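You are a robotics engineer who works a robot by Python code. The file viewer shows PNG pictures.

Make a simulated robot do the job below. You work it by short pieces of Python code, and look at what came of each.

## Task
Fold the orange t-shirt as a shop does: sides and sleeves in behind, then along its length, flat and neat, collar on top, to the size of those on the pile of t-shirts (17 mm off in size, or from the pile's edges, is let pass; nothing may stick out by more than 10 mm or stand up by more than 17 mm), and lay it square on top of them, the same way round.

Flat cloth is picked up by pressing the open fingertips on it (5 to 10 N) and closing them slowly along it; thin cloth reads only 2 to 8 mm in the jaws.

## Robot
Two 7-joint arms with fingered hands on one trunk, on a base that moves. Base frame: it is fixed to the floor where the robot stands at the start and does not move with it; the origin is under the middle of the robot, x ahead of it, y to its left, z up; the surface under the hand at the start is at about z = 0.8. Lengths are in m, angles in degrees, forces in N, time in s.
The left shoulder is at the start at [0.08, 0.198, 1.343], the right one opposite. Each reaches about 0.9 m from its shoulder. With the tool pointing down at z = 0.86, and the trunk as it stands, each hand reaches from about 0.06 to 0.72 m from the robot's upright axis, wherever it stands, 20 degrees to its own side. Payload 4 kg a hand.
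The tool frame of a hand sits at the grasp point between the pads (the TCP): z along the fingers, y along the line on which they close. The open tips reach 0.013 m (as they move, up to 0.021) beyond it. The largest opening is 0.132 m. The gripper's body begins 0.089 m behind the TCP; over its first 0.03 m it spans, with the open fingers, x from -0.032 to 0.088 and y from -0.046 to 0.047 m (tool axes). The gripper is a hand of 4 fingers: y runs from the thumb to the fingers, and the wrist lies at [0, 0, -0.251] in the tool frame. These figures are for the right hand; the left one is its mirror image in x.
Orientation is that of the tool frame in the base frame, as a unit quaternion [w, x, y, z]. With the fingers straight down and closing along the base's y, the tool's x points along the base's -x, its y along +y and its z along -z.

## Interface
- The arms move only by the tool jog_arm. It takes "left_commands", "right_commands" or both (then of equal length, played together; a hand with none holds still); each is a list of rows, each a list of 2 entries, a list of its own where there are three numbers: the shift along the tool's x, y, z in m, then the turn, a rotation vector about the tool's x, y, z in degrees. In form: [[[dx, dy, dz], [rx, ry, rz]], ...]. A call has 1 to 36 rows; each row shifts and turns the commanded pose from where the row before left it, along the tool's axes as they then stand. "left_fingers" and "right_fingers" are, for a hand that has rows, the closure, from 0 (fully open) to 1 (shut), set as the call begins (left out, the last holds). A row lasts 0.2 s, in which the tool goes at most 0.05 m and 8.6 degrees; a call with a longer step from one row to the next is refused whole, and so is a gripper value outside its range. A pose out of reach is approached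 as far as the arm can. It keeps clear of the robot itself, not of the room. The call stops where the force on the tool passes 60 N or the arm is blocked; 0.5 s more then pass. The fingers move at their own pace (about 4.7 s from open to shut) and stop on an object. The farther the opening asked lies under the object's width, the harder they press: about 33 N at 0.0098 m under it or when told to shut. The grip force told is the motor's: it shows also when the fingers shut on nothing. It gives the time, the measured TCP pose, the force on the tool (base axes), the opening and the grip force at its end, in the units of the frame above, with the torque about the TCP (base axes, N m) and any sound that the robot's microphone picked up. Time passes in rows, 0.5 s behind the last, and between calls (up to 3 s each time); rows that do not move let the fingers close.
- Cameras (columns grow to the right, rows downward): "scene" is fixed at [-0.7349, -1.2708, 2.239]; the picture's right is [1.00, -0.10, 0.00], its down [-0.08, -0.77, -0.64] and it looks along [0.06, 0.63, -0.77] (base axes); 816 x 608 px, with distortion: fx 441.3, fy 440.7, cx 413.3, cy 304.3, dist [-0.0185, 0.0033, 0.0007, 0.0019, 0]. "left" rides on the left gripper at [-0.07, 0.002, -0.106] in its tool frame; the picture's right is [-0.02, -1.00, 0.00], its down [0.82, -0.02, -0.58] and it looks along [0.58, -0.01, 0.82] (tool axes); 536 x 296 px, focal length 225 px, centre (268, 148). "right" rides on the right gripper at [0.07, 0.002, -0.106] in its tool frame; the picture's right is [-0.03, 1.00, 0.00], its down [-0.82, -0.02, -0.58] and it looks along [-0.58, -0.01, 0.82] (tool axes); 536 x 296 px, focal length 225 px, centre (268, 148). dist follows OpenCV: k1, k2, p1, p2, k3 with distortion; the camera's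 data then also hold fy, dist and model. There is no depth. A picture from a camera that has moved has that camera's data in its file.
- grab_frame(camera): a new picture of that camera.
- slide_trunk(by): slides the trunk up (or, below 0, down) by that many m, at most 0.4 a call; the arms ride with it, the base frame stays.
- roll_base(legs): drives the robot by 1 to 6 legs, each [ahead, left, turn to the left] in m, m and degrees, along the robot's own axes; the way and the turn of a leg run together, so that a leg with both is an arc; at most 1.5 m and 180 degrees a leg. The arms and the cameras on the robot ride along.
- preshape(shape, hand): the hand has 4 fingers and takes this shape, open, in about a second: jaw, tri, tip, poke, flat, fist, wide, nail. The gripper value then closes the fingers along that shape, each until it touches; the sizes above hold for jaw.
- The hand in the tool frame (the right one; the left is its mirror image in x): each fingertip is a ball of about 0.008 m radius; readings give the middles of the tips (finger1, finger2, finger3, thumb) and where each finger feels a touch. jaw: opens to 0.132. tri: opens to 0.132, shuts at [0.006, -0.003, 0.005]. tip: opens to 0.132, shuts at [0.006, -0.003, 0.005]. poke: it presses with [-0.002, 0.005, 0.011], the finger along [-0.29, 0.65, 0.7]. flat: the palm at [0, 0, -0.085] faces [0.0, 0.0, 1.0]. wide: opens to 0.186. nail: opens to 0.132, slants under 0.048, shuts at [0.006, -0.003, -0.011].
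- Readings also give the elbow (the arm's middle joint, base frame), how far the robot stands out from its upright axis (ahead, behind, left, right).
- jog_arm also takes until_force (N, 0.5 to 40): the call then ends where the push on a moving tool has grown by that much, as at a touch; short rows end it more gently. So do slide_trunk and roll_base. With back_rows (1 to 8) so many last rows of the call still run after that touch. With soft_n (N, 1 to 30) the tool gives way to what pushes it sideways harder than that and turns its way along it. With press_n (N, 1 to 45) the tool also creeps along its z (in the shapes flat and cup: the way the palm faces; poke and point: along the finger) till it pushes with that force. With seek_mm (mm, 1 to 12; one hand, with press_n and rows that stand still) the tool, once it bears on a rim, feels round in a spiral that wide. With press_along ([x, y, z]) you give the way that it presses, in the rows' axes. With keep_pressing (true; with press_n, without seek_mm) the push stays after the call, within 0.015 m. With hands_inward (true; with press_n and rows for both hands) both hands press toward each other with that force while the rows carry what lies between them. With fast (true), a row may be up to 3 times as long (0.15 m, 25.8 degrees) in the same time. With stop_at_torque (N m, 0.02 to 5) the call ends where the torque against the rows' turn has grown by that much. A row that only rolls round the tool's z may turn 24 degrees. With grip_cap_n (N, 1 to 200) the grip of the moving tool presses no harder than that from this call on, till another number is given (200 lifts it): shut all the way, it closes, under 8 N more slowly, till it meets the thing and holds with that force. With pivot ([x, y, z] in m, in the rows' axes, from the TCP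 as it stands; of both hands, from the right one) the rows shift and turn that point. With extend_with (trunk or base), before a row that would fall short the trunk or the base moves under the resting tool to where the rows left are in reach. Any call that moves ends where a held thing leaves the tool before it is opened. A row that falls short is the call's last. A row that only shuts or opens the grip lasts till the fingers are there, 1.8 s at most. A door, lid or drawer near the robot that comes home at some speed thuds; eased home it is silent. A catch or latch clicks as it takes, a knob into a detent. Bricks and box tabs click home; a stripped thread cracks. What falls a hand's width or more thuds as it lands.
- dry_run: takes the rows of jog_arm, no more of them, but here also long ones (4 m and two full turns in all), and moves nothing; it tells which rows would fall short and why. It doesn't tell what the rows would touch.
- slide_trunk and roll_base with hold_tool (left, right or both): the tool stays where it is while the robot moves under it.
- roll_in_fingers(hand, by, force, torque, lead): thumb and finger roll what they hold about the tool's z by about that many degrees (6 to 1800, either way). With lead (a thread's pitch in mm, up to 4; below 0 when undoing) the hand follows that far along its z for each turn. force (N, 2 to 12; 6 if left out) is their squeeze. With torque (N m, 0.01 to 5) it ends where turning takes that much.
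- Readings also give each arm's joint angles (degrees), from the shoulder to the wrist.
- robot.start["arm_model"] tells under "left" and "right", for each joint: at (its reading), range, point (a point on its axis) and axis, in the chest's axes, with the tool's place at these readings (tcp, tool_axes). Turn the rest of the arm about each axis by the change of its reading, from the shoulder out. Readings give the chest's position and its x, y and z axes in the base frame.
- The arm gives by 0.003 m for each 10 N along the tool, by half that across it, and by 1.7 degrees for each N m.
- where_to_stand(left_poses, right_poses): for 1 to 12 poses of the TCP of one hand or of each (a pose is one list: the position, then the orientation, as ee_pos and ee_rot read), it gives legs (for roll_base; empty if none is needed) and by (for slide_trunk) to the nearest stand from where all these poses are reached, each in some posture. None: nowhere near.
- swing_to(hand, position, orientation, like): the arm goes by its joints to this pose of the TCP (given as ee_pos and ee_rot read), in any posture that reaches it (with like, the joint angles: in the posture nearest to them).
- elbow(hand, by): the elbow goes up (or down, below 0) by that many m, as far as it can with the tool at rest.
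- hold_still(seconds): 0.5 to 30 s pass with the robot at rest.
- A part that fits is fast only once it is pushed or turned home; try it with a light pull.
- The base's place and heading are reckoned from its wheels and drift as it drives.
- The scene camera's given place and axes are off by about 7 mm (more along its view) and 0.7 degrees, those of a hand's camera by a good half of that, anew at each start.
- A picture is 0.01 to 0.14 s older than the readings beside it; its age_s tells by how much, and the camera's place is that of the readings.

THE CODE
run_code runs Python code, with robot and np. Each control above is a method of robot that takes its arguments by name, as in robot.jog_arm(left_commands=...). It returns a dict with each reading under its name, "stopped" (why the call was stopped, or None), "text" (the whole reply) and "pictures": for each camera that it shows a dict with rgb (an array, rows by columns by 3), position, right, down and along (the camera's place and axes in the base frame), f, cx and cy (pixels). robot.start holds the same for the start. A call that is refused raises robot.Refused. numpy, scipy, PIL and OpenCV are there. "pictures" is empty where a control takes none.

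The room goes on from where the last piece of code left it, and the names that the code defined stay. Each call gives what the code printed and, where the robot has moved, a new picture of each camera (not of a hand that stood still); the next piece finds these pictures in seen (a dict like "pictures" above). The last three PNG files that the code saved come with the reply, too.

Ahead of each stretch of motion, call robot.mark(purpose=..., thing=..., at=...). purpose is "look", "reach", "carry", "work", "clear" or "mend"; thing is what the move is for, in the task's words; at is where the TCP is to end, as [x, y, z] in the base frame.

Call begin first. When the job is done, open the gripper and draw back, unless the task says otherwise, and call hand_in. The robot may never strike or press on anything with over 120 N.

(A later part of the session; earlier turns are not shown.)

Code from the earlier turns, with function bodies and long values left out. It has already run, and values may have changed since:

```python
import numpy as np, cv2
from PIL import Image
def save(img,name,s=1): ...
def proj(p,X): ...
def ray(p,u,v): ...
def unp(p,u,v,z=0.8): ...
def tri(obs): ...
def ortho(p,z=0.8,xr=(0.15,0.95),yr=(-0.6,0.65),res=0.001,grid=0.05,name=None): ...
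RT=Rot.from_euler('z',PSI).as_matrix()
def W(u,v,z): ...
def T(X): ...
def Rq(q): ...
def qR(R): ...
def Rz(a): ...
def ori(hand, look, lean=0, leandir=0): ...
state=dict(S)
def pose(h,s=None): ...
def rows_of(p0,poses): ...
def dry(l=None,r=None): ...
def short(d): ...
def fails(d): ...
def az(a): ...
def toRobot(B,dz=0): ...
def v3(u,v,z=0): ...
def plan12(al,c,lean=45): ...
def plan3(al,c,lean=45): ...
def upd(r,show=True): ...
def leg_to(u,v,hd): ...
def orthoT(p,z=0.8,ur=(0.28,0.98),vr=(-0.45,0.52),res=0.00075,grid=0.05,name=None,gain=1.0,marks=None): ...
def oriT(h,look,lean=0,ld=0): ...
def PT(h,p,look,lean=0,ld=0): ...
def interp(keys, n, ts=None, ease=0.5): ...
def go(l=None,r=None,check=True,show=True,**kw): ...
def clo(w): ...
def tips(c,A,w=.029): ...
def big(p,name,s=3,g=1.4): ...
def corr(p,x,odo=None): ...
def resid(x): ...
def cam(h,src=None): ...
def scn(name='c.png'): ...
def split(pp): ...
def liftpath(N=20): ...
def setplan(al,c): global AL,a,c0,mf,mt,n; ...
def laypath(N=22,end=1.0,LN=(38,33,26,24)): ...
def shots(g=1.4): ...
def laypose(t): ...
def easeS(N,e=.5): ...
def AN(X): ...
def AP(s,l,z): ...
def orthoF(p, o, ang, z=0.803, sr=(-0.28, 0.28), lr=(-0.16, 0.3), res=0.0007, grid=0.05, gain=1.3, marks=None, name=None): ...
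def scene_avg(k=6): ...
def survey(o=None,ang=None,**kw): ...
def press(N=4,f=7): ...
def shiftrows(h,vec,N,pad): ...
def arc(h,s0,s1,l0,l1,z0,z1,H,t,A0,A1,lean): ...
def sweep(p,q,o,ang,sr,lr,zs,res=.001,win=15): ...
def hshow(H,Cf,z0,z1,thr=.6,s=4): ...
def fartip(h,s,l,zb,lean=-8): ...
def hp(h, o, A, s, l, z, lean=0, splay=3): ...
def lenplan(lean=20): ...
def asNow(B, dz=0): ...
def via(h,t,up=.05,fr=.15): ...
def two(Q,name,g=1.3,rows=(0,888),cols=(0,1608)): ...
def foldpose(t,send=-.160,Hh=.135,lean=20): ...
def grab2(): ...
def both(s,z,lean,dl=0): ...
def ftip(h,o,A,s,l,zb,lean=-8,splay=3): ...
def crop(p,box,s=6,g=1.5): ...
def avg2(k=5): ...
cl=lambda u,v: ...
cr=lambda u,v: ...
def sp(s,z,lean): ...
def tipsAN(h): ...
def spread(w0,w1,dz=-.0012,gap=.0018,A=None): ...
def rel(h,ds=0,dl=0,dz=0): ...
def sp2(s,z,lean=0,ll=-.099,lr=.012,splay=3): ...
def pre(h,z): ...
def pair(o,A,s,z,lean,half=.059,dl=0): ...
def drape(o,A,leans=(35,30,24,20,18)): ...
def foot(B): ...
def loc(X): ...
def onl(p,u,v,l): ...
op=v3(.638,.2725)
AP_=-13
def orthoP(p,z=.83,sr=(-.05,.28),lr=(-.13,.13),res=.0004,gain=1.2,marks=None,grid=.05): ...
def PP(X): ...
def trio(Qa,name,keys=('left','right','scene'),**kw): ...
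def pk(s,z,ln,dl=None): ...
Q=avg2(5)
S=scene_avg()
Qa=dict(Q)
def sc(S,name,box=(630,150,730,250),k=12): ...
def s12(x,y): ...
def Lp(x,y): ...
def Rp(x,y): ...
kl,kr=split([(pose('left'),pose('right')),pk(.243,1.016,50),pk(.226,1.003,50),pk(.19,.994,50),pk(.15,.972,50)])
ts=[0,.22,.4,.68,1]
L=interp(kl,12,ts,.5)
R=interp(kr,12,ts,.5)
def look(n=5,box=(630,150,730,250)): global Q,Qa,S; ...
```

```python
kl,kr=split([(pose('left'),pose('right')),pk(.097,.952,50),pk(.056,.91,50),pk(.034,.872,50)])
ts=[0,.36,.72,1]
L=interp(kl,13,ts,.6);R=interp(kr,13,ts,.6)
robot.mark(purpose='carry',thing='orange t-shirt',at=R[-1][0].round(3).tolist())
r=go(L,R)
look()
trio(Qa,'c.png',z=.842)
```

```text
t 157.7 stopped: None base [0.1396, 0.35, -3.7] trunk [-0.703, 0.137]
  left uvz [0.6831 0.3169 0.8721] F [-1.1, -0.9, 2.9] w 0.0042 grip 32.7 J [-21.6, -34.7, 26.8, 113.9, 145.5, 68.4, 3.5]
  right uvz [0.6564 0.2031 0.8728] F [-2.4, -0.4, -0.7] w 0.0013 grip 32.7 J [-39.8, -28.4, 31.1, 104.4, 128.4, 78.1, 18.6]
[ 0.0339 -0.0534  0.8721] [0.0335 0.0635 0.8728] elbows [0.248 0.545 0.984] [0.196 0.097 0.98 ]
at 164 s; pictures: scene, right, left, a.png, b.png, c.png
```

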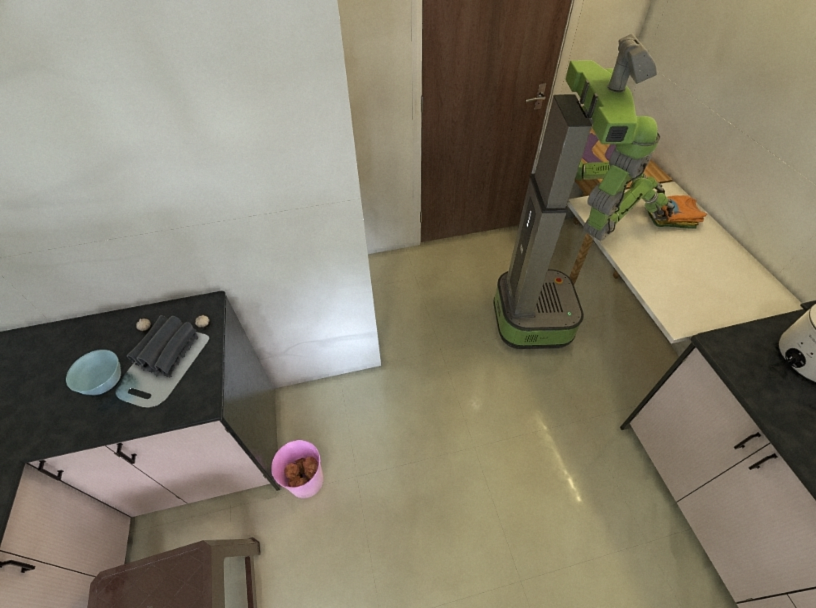

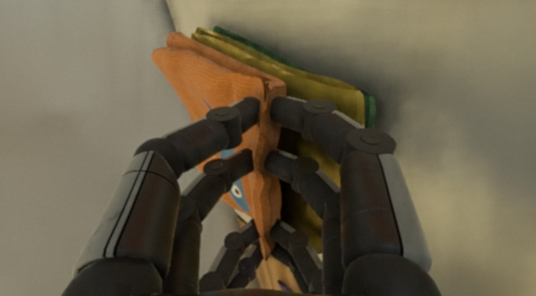

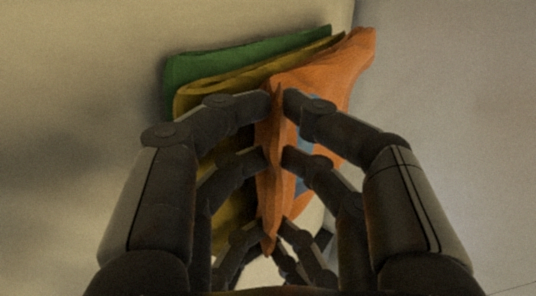

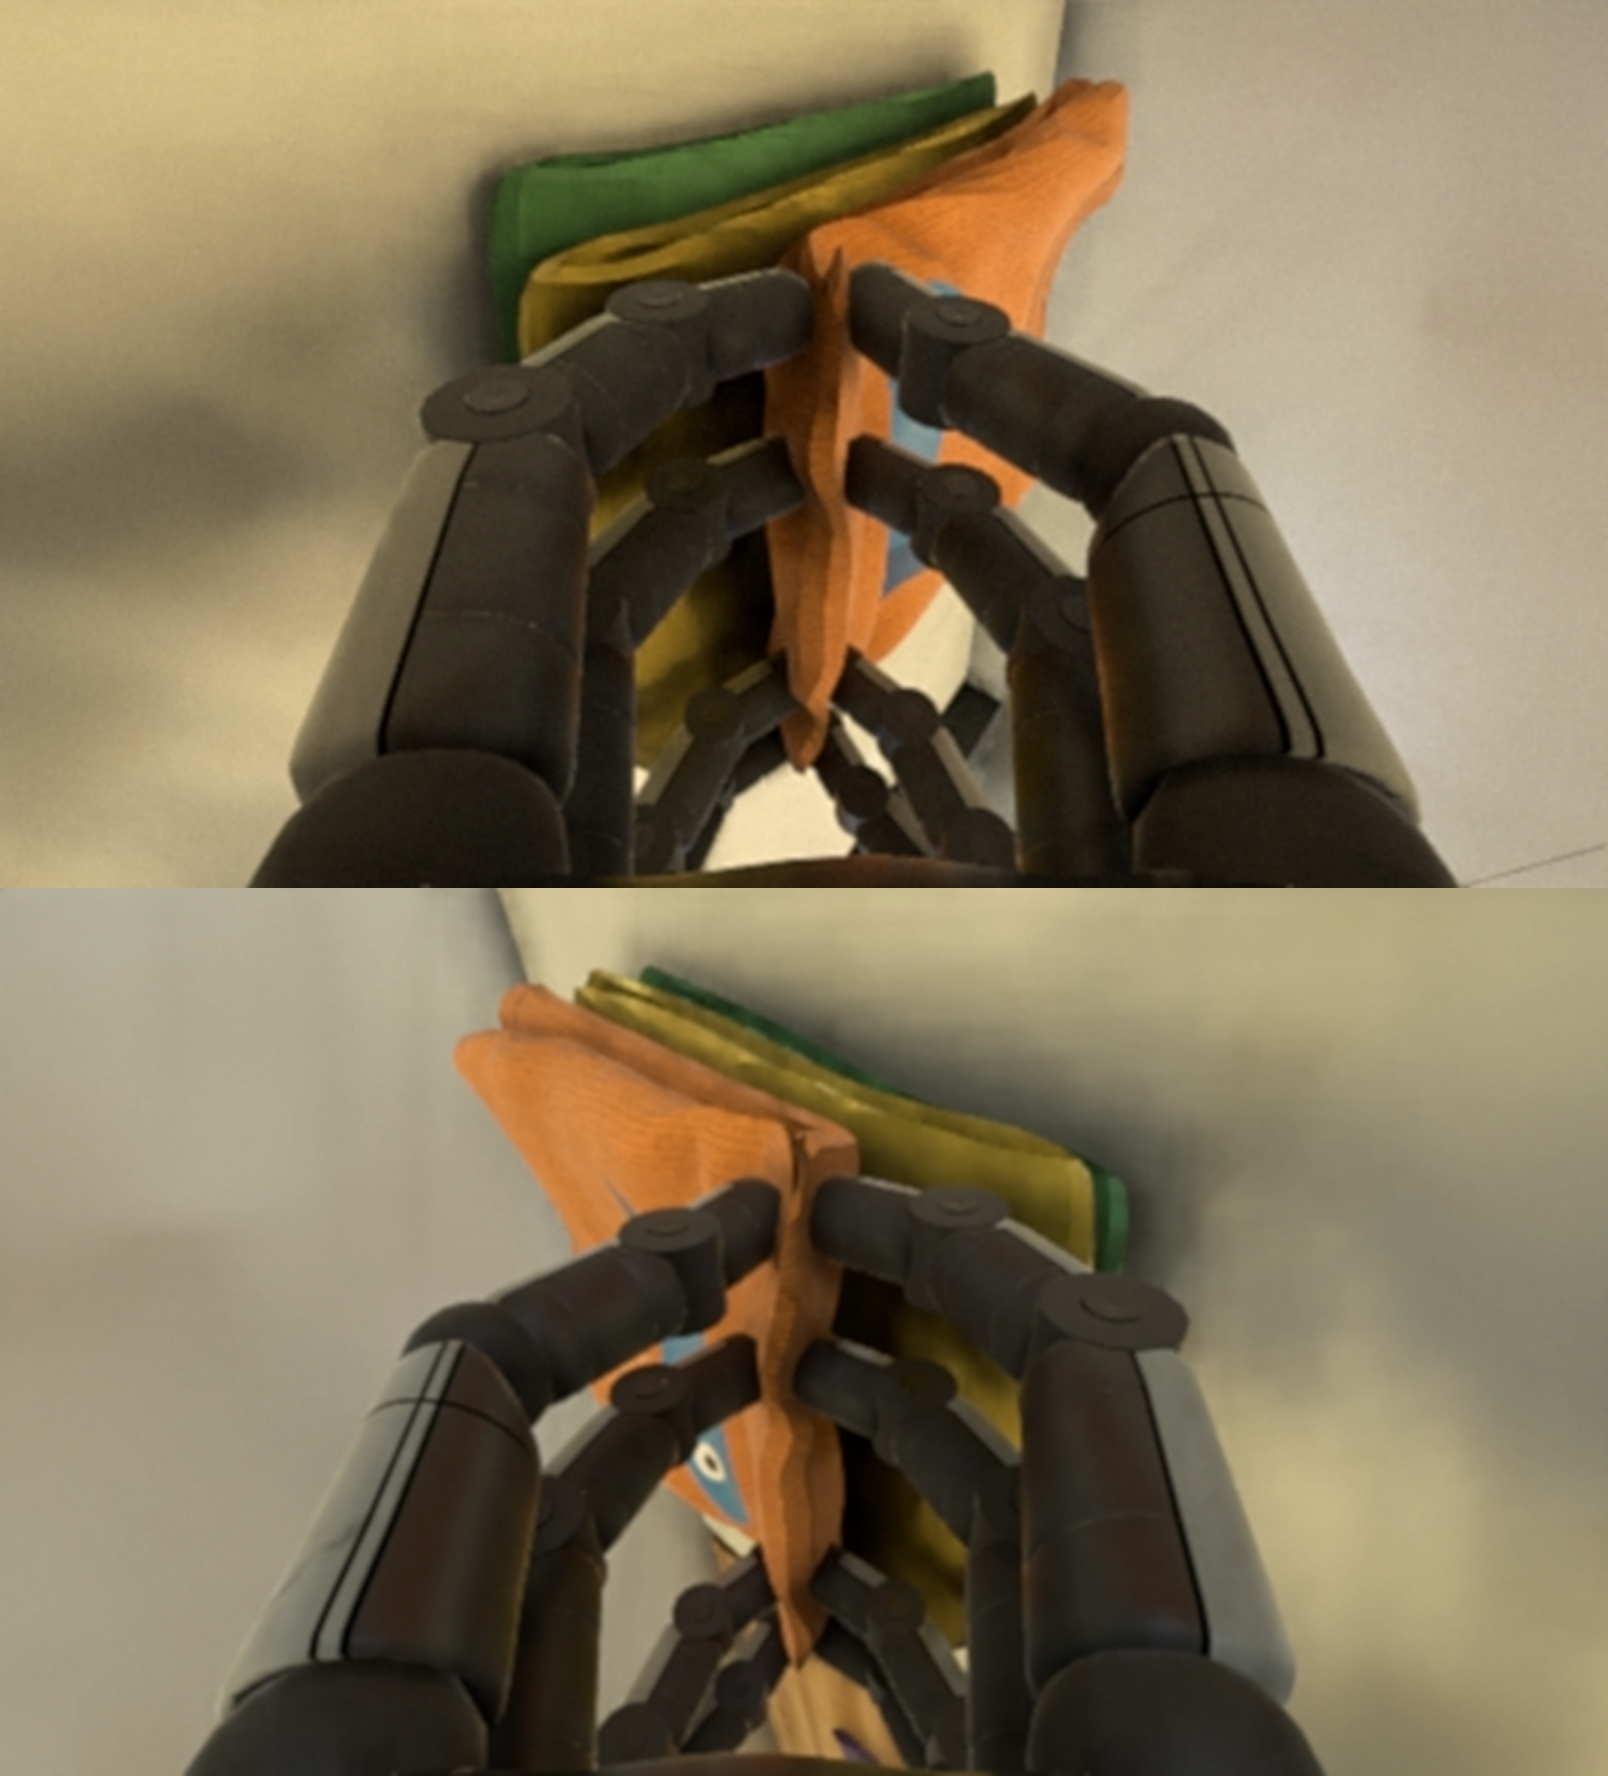

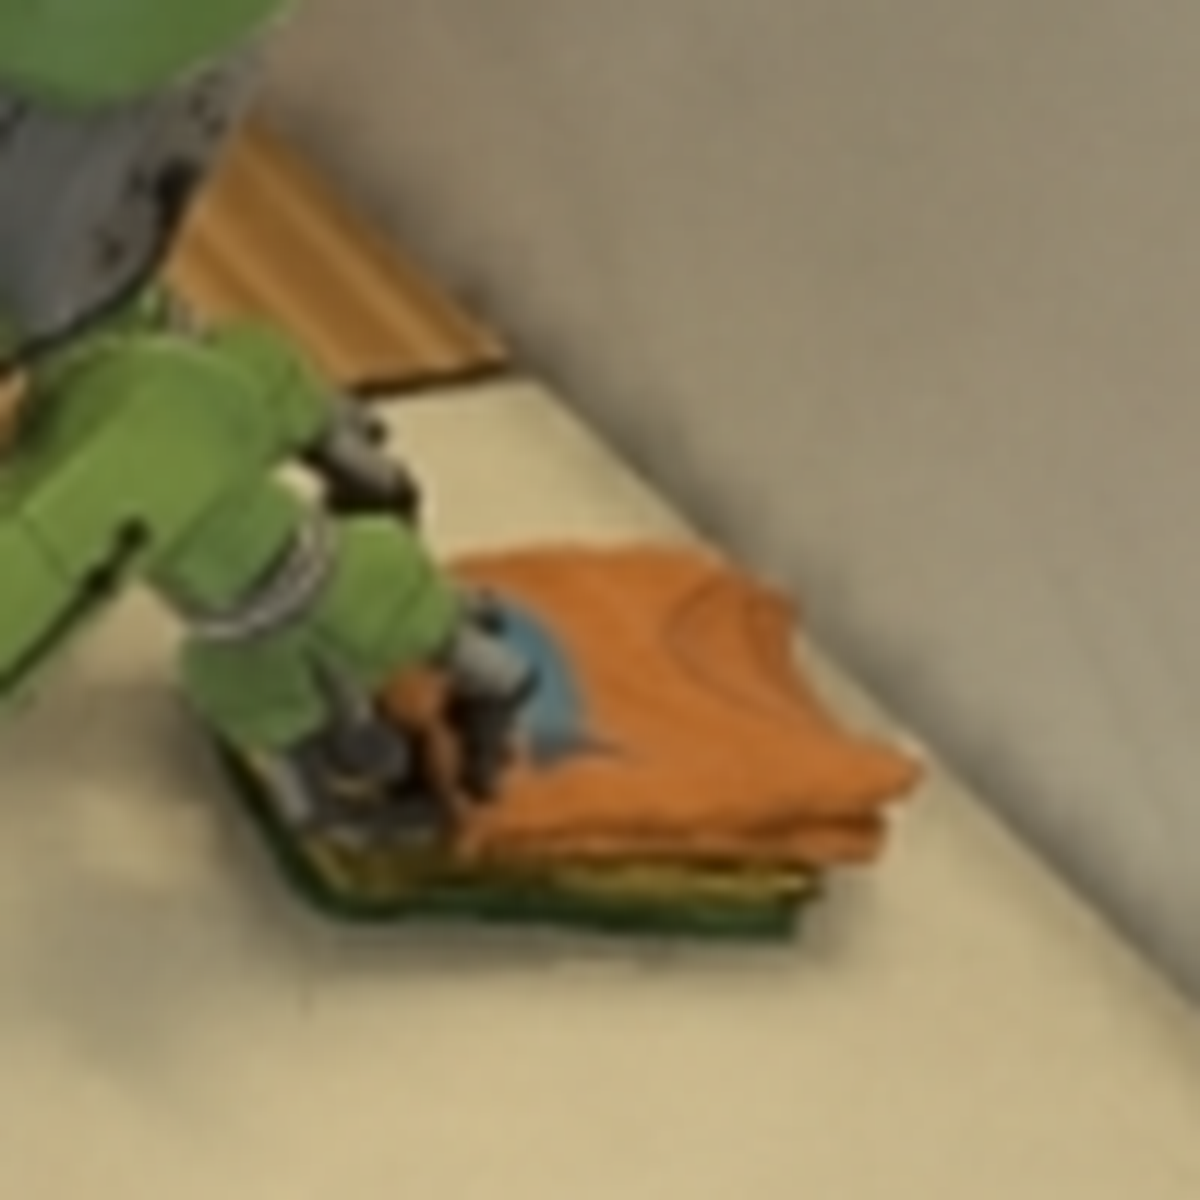

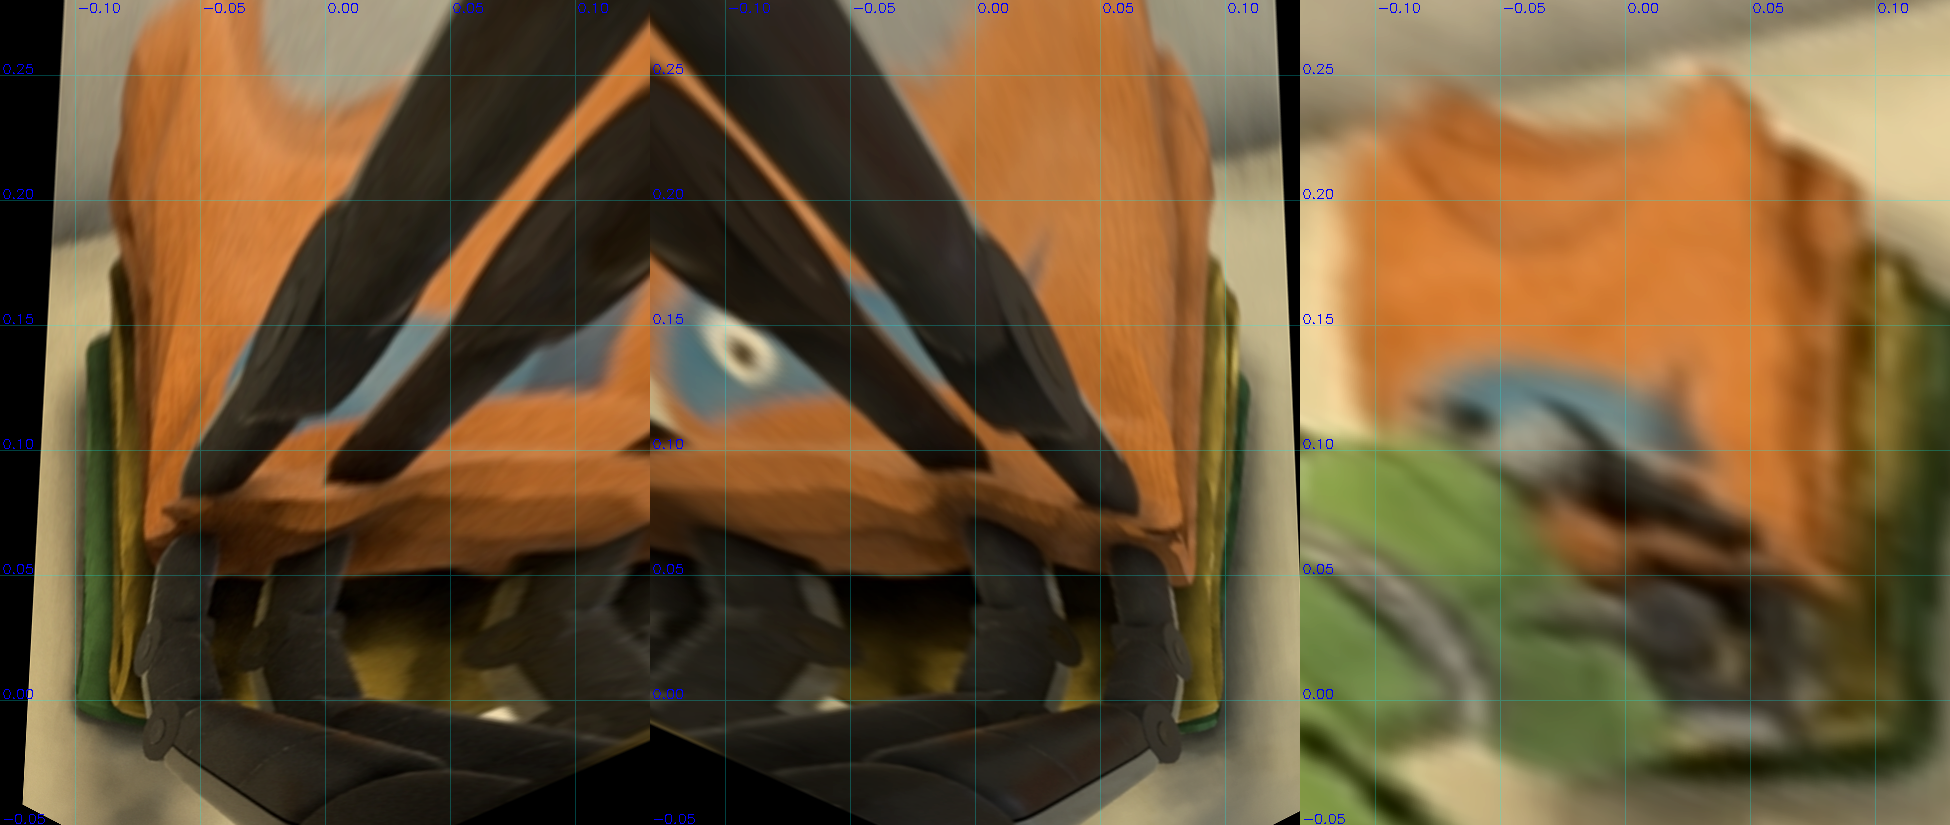

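```python
for nm,obs in dict(colR=[s12(918,768),Rp(460,1045)],hemR=[s12(878,838),Rp(512,995)],yelR=[s12(815,885),Rp(585,985)],
   shL=[s12(712,552),Lp(1122,88)],neckL=[s12(792,602),Lp(1122,165)],neckmid=[s12(805,690),Lp(1045,300)]).items():
    X,e=tri(obs);print(nm,PP(X),e)
def zoom(p,box,k,g=1.3): return Image.fromarray(np.clip(p['rgb']*g,0,255).astype(np.uint8)).crop(box).resize(((box[2]-box[0])*k,(box[3]-box[1])*k),Image.LANCZOS)
Image.fromarray(np.vstack([np.array(zoom(Q['left'],(240,10,400,110),9)),np.array(zoom(Q['right'],(140,10,300,110),9))])).save('a.png')
print(PP(Q['left']['position']),PP(Q['right']['position']))
```

```text
colR [0.2153 0.0778 0.8732] [array([-0.1,  0.6]), array([-1.6,  2.1])]
hemR [0.2021 0.0939 0.8538] [array([-0. ,  0.2]), array([-0.5,  0.5])]
yelR [0.1856 0.0967 0.8337] [array([ 0. , -0.1]), array([ 0.3, -0.3])]
shL [ 0.2077 -0.0855  0.8578] [array([-0.1,  0.2]), array([ 1. , -0.3])]
neckL [ 0.2305 -0.0557  0.8569] [array([ 0.1, -0.2]), array([-1.2,  0.3])]
neckmid [ 0.2157 -0.0037  0.8494] [array([-0.2,  0.3]), array([ 1.2, -0.2])]
[-0.0501 -0.1287  0.9342] [-0.0511  0.1412  0.9351]
at 164 s; pictures: a.png
```

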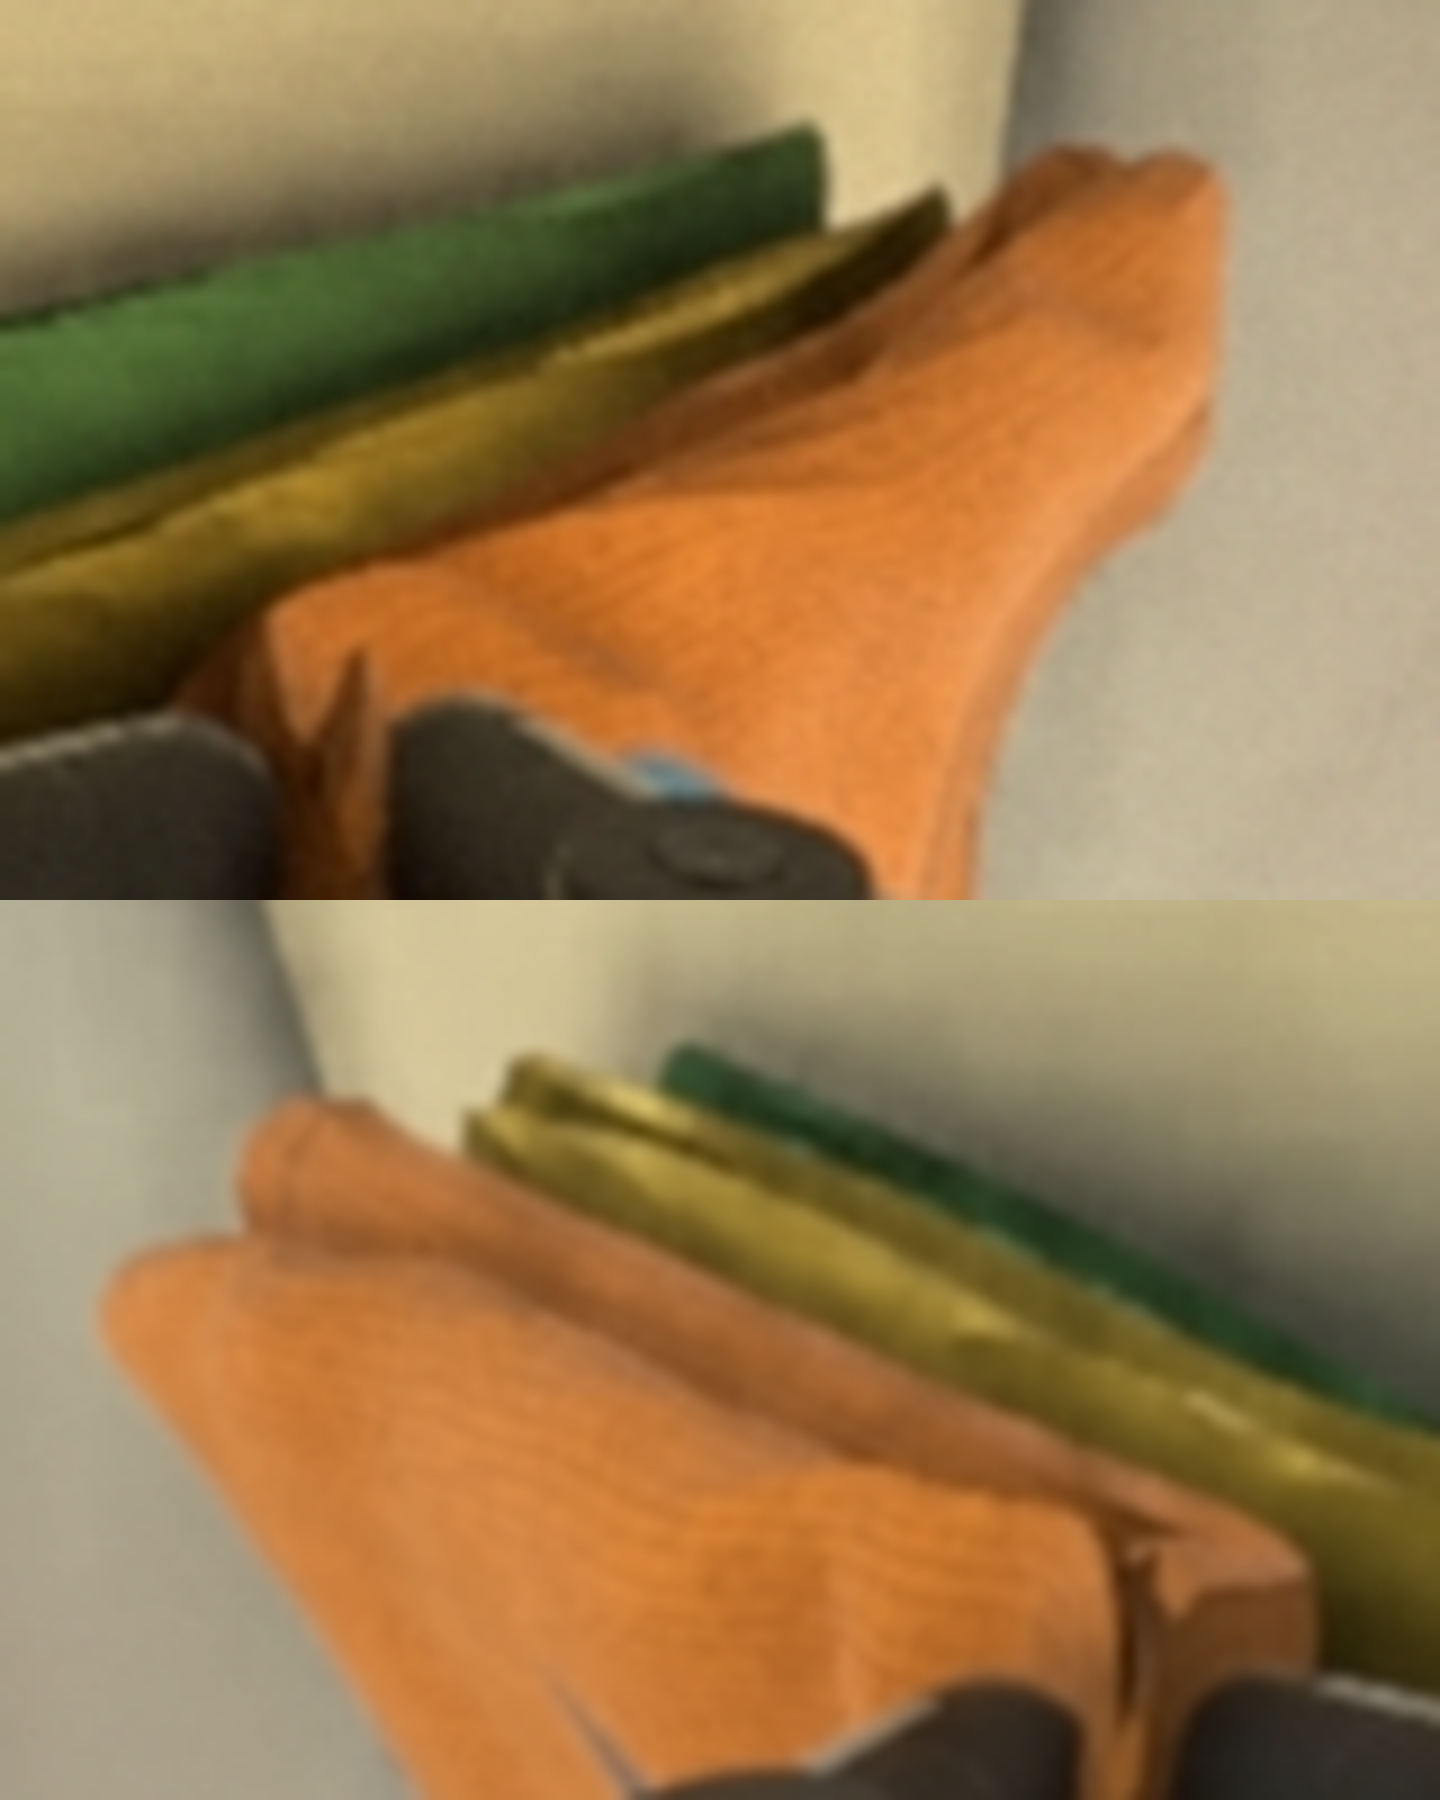

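```python
DL=.007
kl,kr=split([(pose('left'),pose('right')),pk(.020,.867,50),pk(.012,.854,50)])
ts=[0,.52,1]
L=interp(kl,6,ts,.6);R=interp(kr,6,ts,.6)
robot.mark(purpose='carry',thing='orange t-shirt',at=R[-1][0].round(3).tolist())
r=go(L,R)
look()
trio(Qa,'c.png',z=.842)
```

```text
t 166.6 stopped: None base [0.1396, 0.35, -3.7] trunk [-0.703, 0.137]
  left uvz [0.6609 0.3209 0.8581] F [1.5, -2.5, 10.5] w 0.0044 grip 33.2 J [-24.7, -37.4, 24.3, 115.3, 142.6, 64.7, 10.3]
  right uvz [0.6342 0.2058 0.8587] F [-3.2, -0.4, 8.7] w 0.0018 grip 33.1 J [-42.6, -31.1, 29.2, 105.9, 126.3, 76.3, 23.3]
[ 0.0115 -0.0523  0.8581] [0.0113 0.0658 0.8587] elbows [0.233 0.562 0.989] [0.179 0.085 0.981]
at 167 s; pictures: scene, right, left, a.png, b.png, c.png
```

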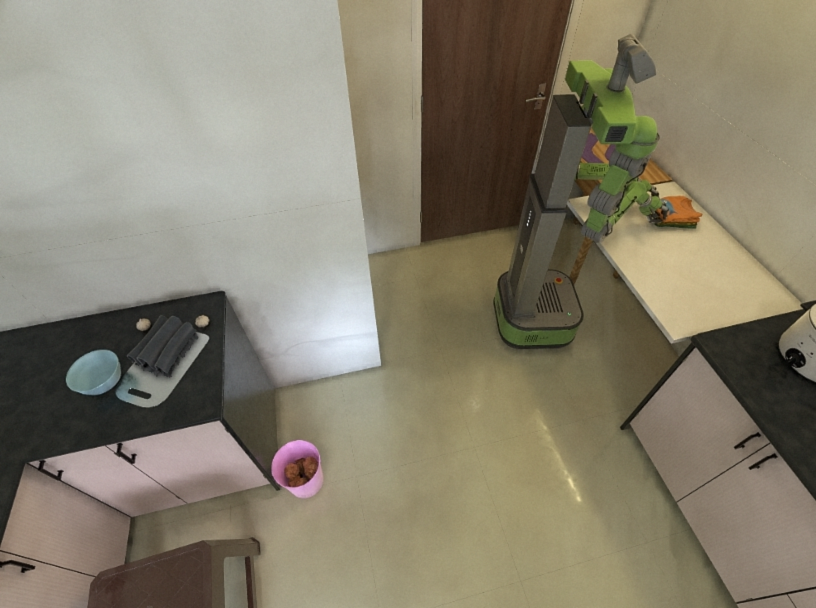

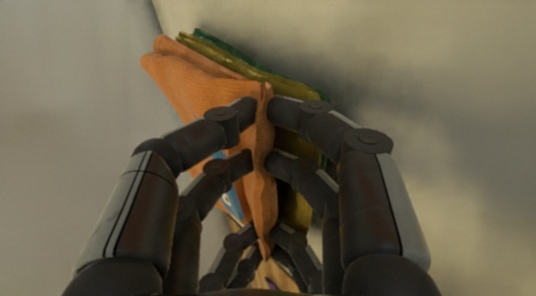

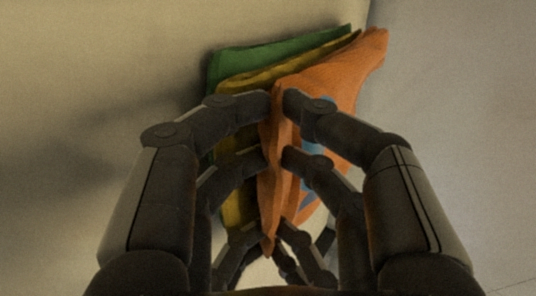

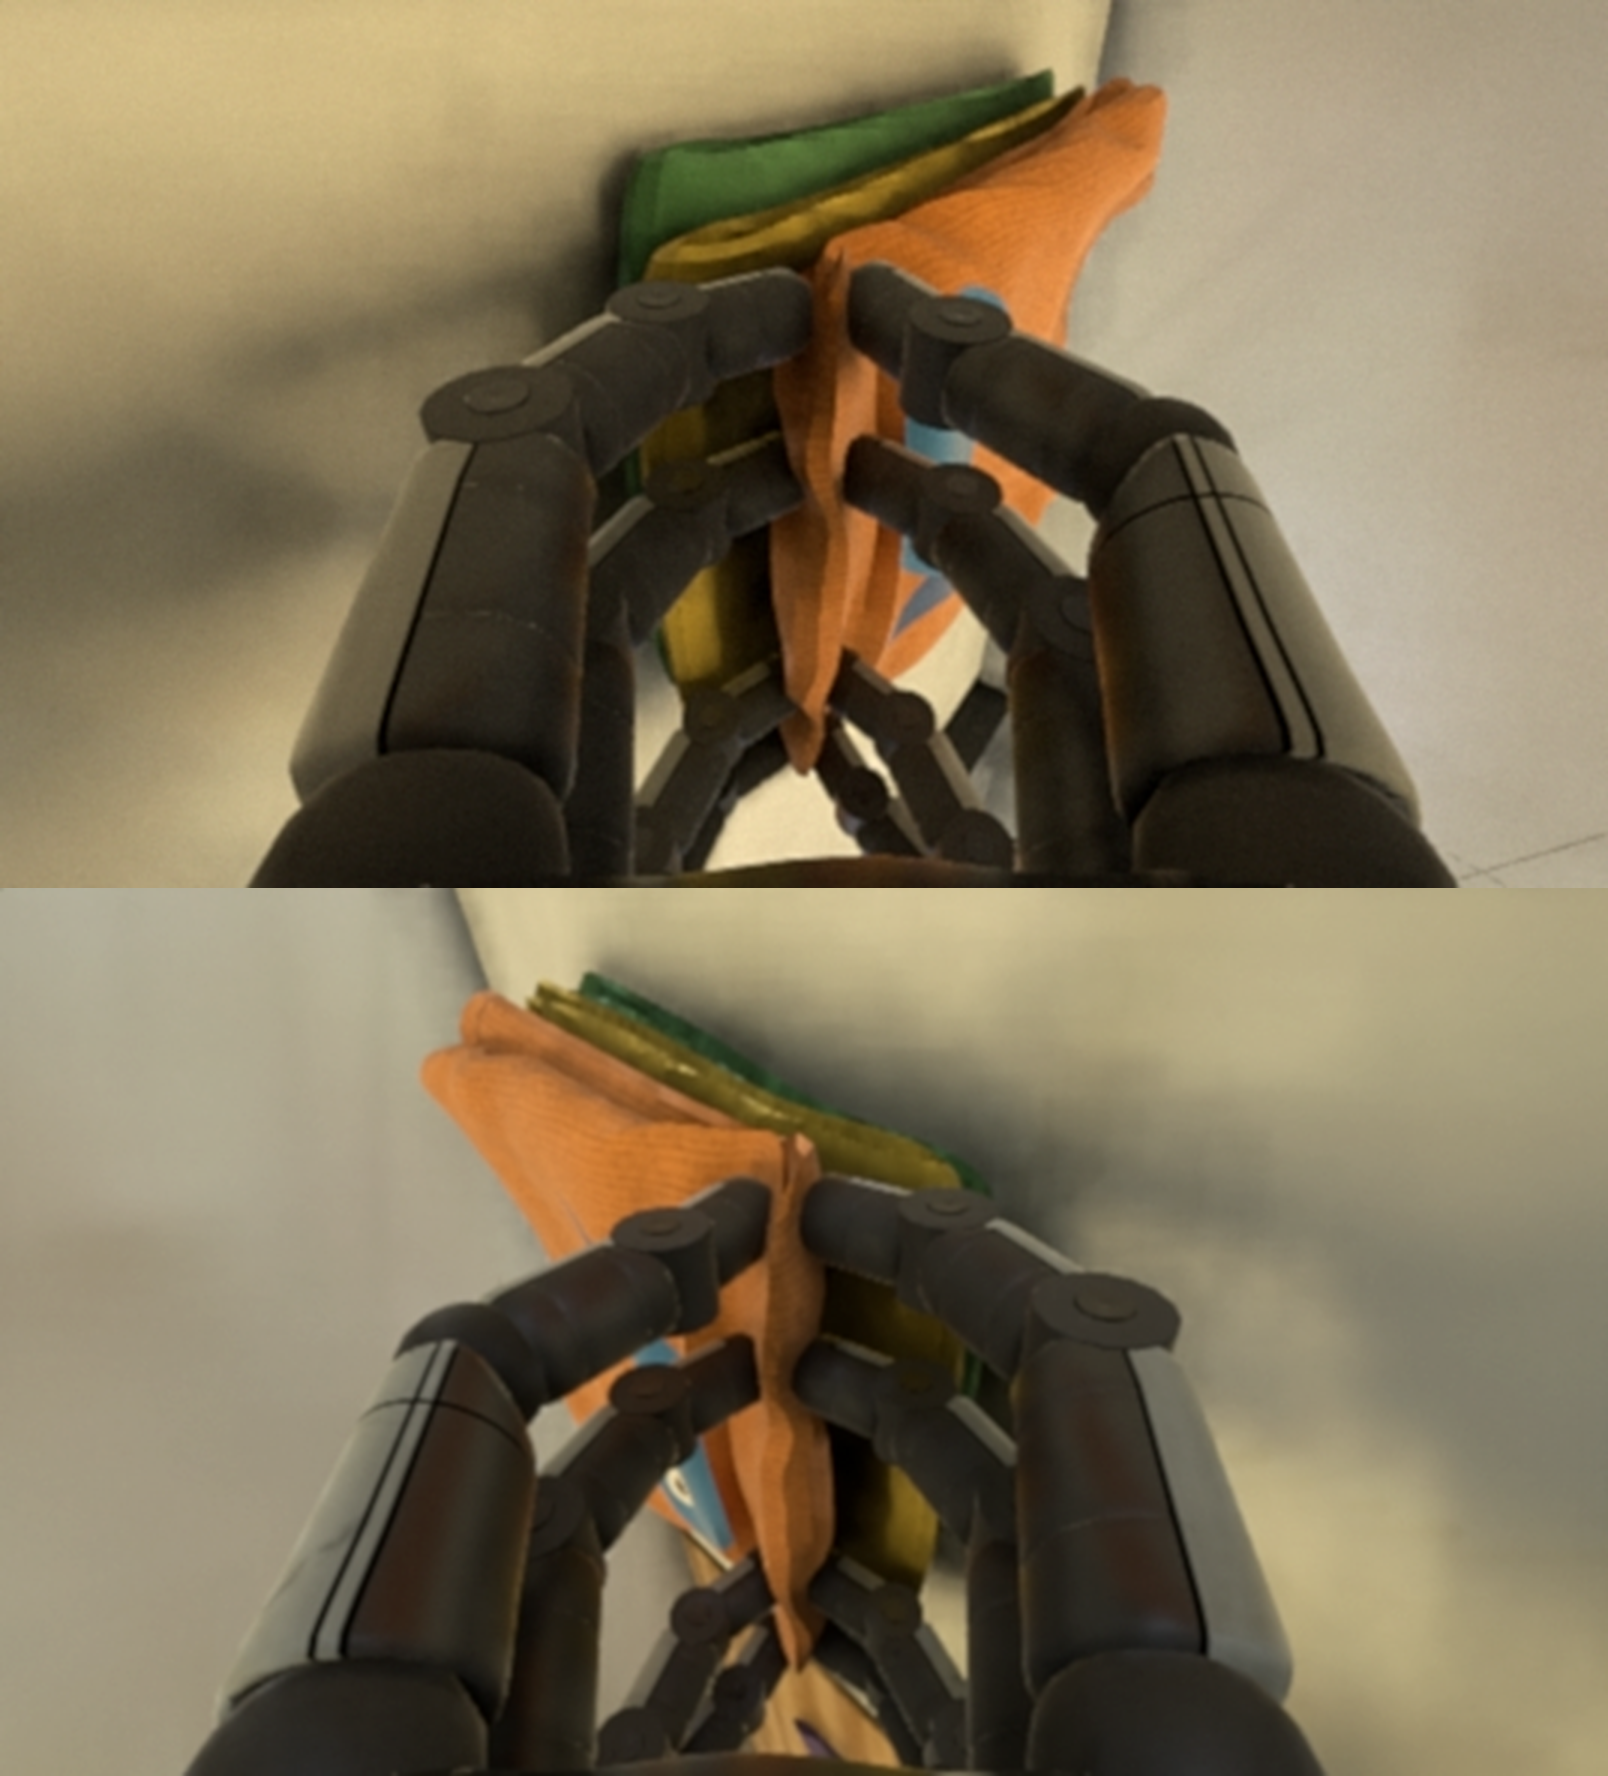

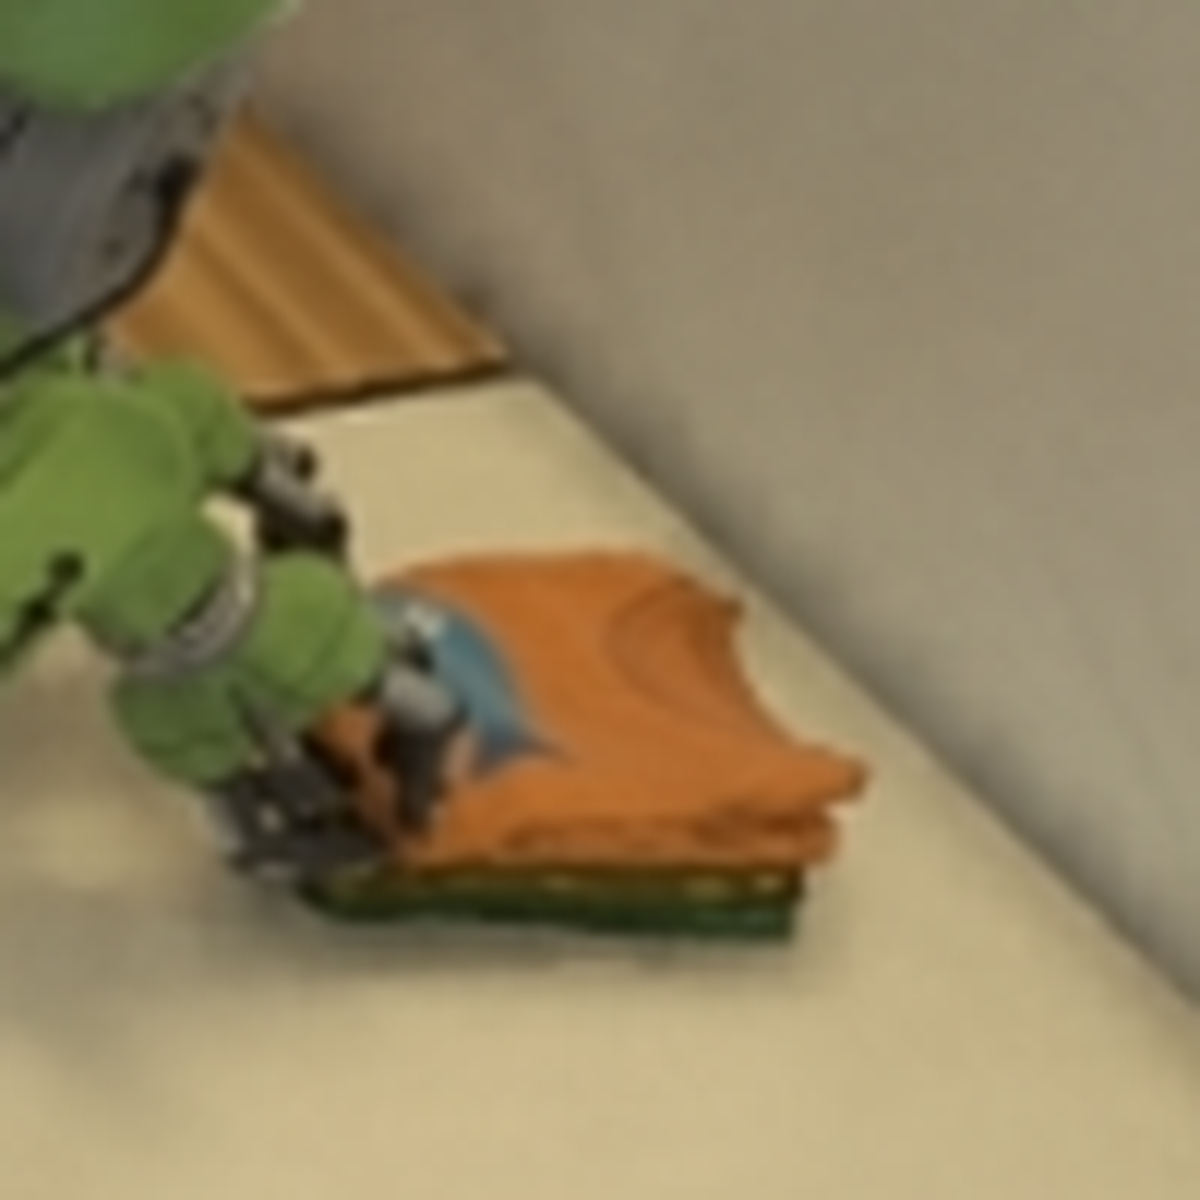

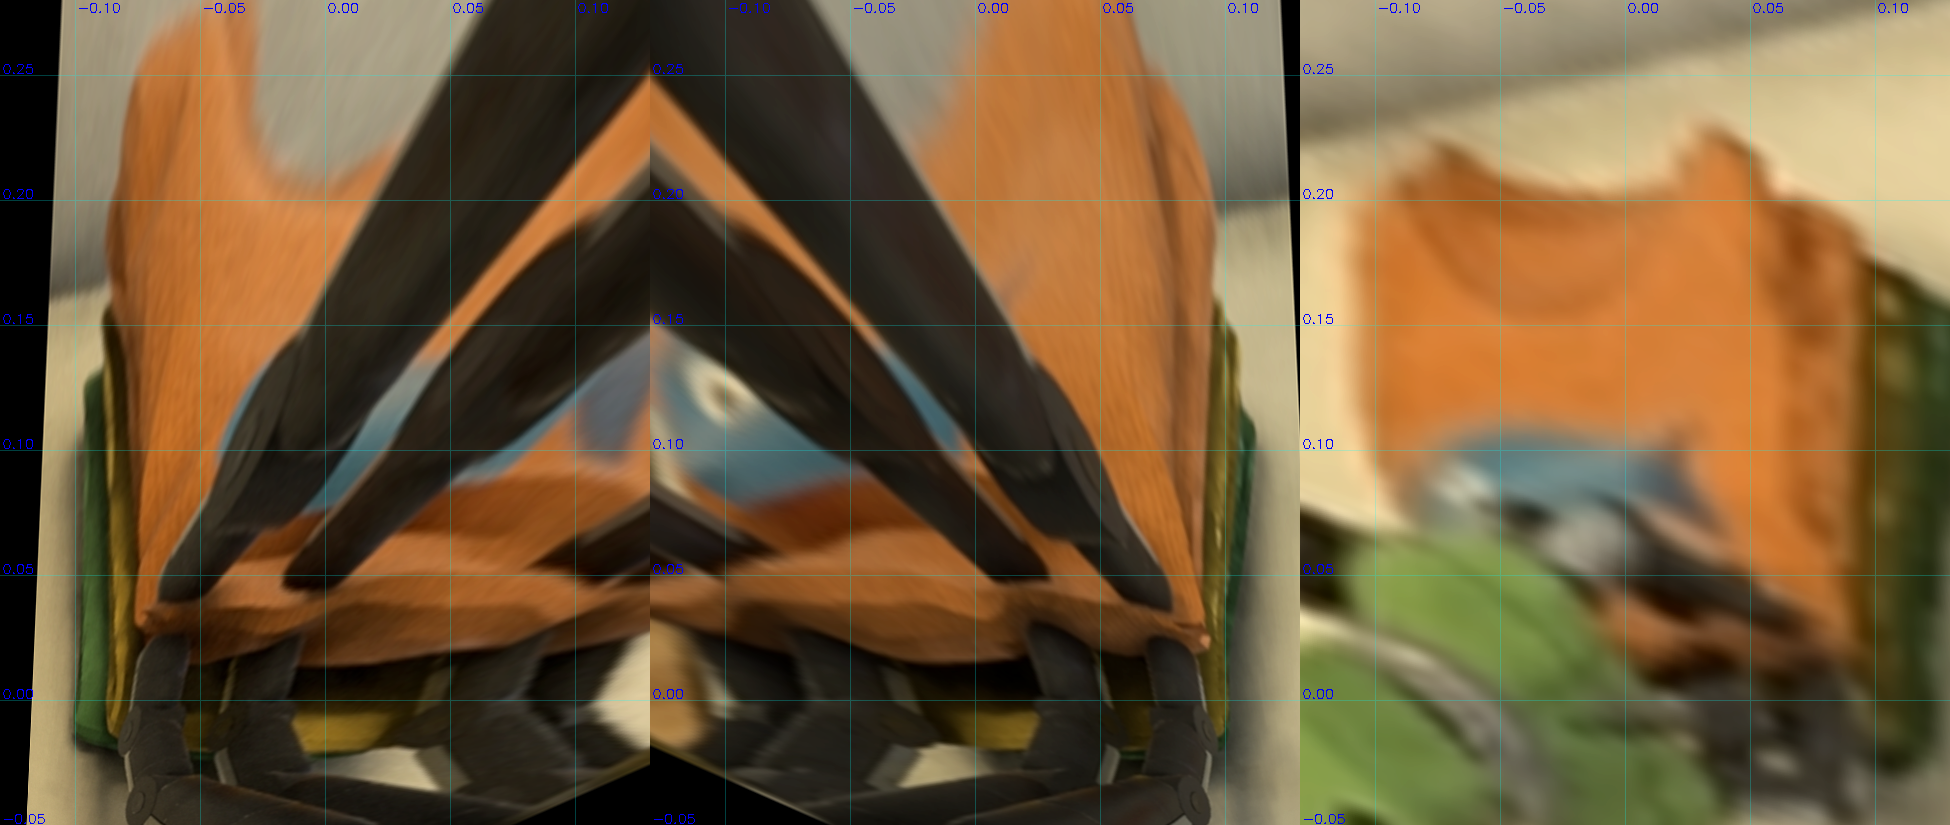

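```python
print(r.get('left_touch'),r.get('right_touch'),r['left_ft_torque'],r['right_ft_torque'])
for h in('left','right'):
    p,Qm=pose(h);print(h,[PP(p+Qm@np.array(t)).tolist() for t in state[h+'_fingertips']])
    for t in (r.get(h+'_touch') or []):
        try: print('  touch',PP(p+Qm@np.array(t,float)))
        except Exception: pass
for nm,obs in dict(colR=[s12(865,772),Rp(424,1065)],hemR=[s12(828,840),Rp(470,1005)],yelR=[s12(800,880),Rp(533,995)],grnR=[s12(792,925),Rp(588,980)],
   shL=[s12(655,558),Lp(1160,92)],neckL=[s12(738,605),Lp(1152,178)],neckmid=[s12(750,695),Lp(1068,310)]).items():
    X,e=tri(obs);print(nm,PP(X),e)
Image.fromarray(np.hstack([orthoP(Qa[h],z=.826,sr=(-.04,.24),lr=lr,res=.0003) for h,lr in(('left',(-.12,.03)),('right',(-.02,.13)))])).save('a.png')
```

```text
None [[0.0181, 0.0248, 0.0017], None, None, None] [0.23, 0.34, 0.54] [0.09, -0.12, 0.0]
left [[0.0086, -0.0699, 0.8494], [0.0087, -0.0344, 0.8496], [0.0211, -0.0344, 0.8632], [0.0218, -0.0721, 0.8601]]
right [[0.0082, 0.0834, 0.8497], [0.0087, 0.0481, 0.8514], [0.0225, 0.0477, 0.8641], [0.0203, 0.0839, 0.8603]]
  touch [-0.0025  0.0838  0.8379]
colR [0.1962 0.0757 0.8714] [array([-0. ,  0.3]), array([-0.8,  1.3])]
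hemR [0.1816 0.0948 0.8539] [array([-0. ,  0.2]), array([-0.5,  0.6])]
yelR [0.1801 0.0949 0.8332] [array([-0.1,  0.2]), array([-0.6,  0.6])]
grnR [0.188  0.0952 0.8095] [array([-0.1,  0.2]), array([-0.7,  0.6])]
shL [ 0.1851 -0.0858  0.8563] [array([ 0. , -0.1]), array([-0.3,  0.1])]
neckL [ 0.2072 -0.0542  0.8568] [array([ 0.1, -0.2]), array([-1.2,  0.3])]
neckmid [ 0.1936 -0.0032  0.8476] [array([-0.2,  0.3]), array([ 1.3, -0.2])]
at 167 s; pictures: a.png
```

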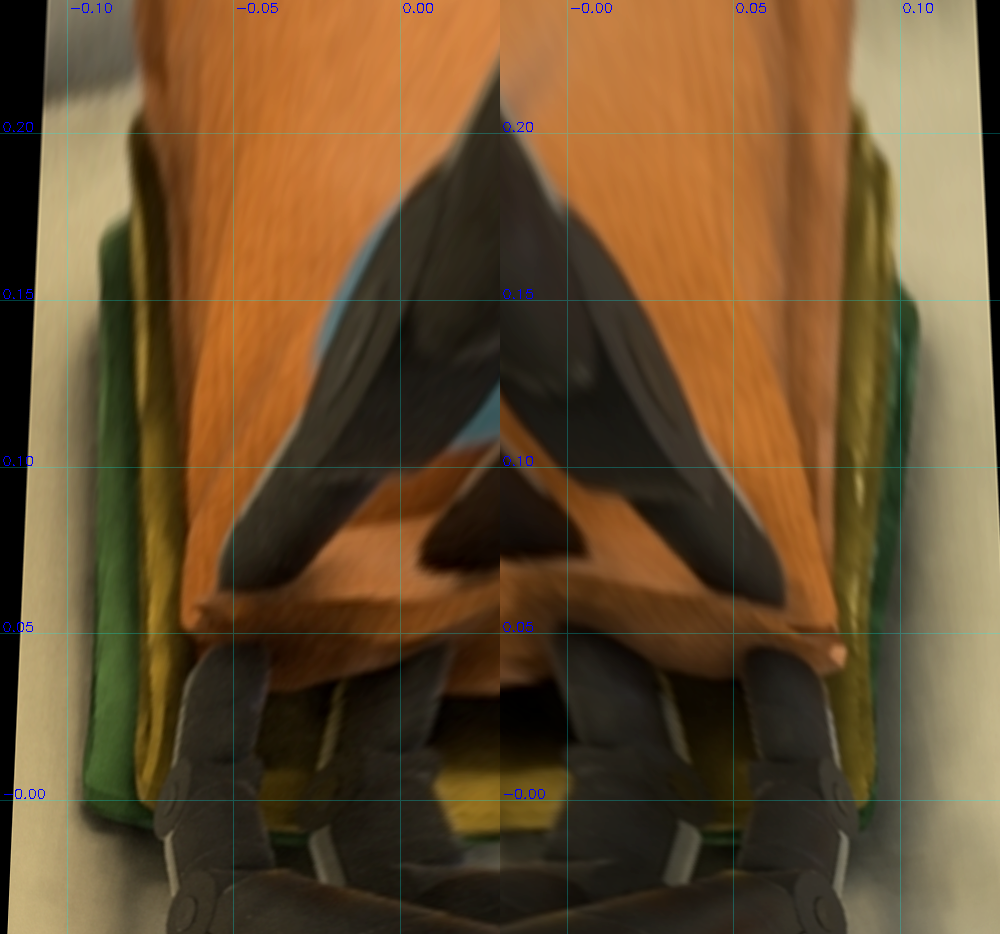

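```python
def relP(h,ds=0,dl=0,dz=0):
    p,Qm=pose(h);return (p+RT@(ds*az(AP_)+dl*az(AP_-90)+v3(0,0,dz)),Qm)
offs=[(0,.008),(-.001,.012),(-.002,.015),(-.004,.017),(-.010,.018),(-.019,.019),(-.029,.022),(-.037,.031),(-.041,.046)]
L=[relP('left',s_,0,z_) for s_,z_ in offs];R=[relP('right',s_,0,z_) for s_,z_ in offs]
ks=[(L[-1],R[-1]),pair(op,AP_,-.015,.945,38,half=.063,dl=DL),pair(op,AP_,.04,.965,20,half=.068,dl=DL),pair(op,AP_,.10,.96,6,half=.07,dl=DL)]
kl,kr=split(ks)
tt=np.linspace(0,1,12)[1:];
L2=interp(kl,11,[0,.27,.62,1],.15);R2=interp(kr,11,[0,.27,.62,1],.15)
robot.mark(purpose='clear',thing='orange t-shirt',at=R2[-1][0].round(3).tolist())
r=go(L+L2,R+R2,left_fingers=clo(.026),right_fingers=clo(.026))
look()
trio(Qa,'c.png',z=.845)
```

```text
t 172.5 stopped: None base [0.1396, 0.35, -3.7] trunk [-0.703, 0.137]
  left uvz [0.7528 0.3107 0.9536] F [-1.2, -1.5, 1.8] w 0.0273 grip 0.0 J [-9.4, -1.5, 66.6, 54.1, 120.7, 149.5, -51.7]
  right uvz [0.7209 0.173  0.9537] F [-1.5, -0.1, -0.2] w 0.0263 grip 0.0 J [-19.5, 4.4, 61.1, 53.4, 121.4, 147.0, -39.5]
[ 0.1032 -0.063   0.9536] [0.1032 0.0783 0.9537] elbows [0.467 0.436 1.088] [0.408 0.134 1.089]
at 173 s; pictures: scene, right, left, a.png, b.png, c.png
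```

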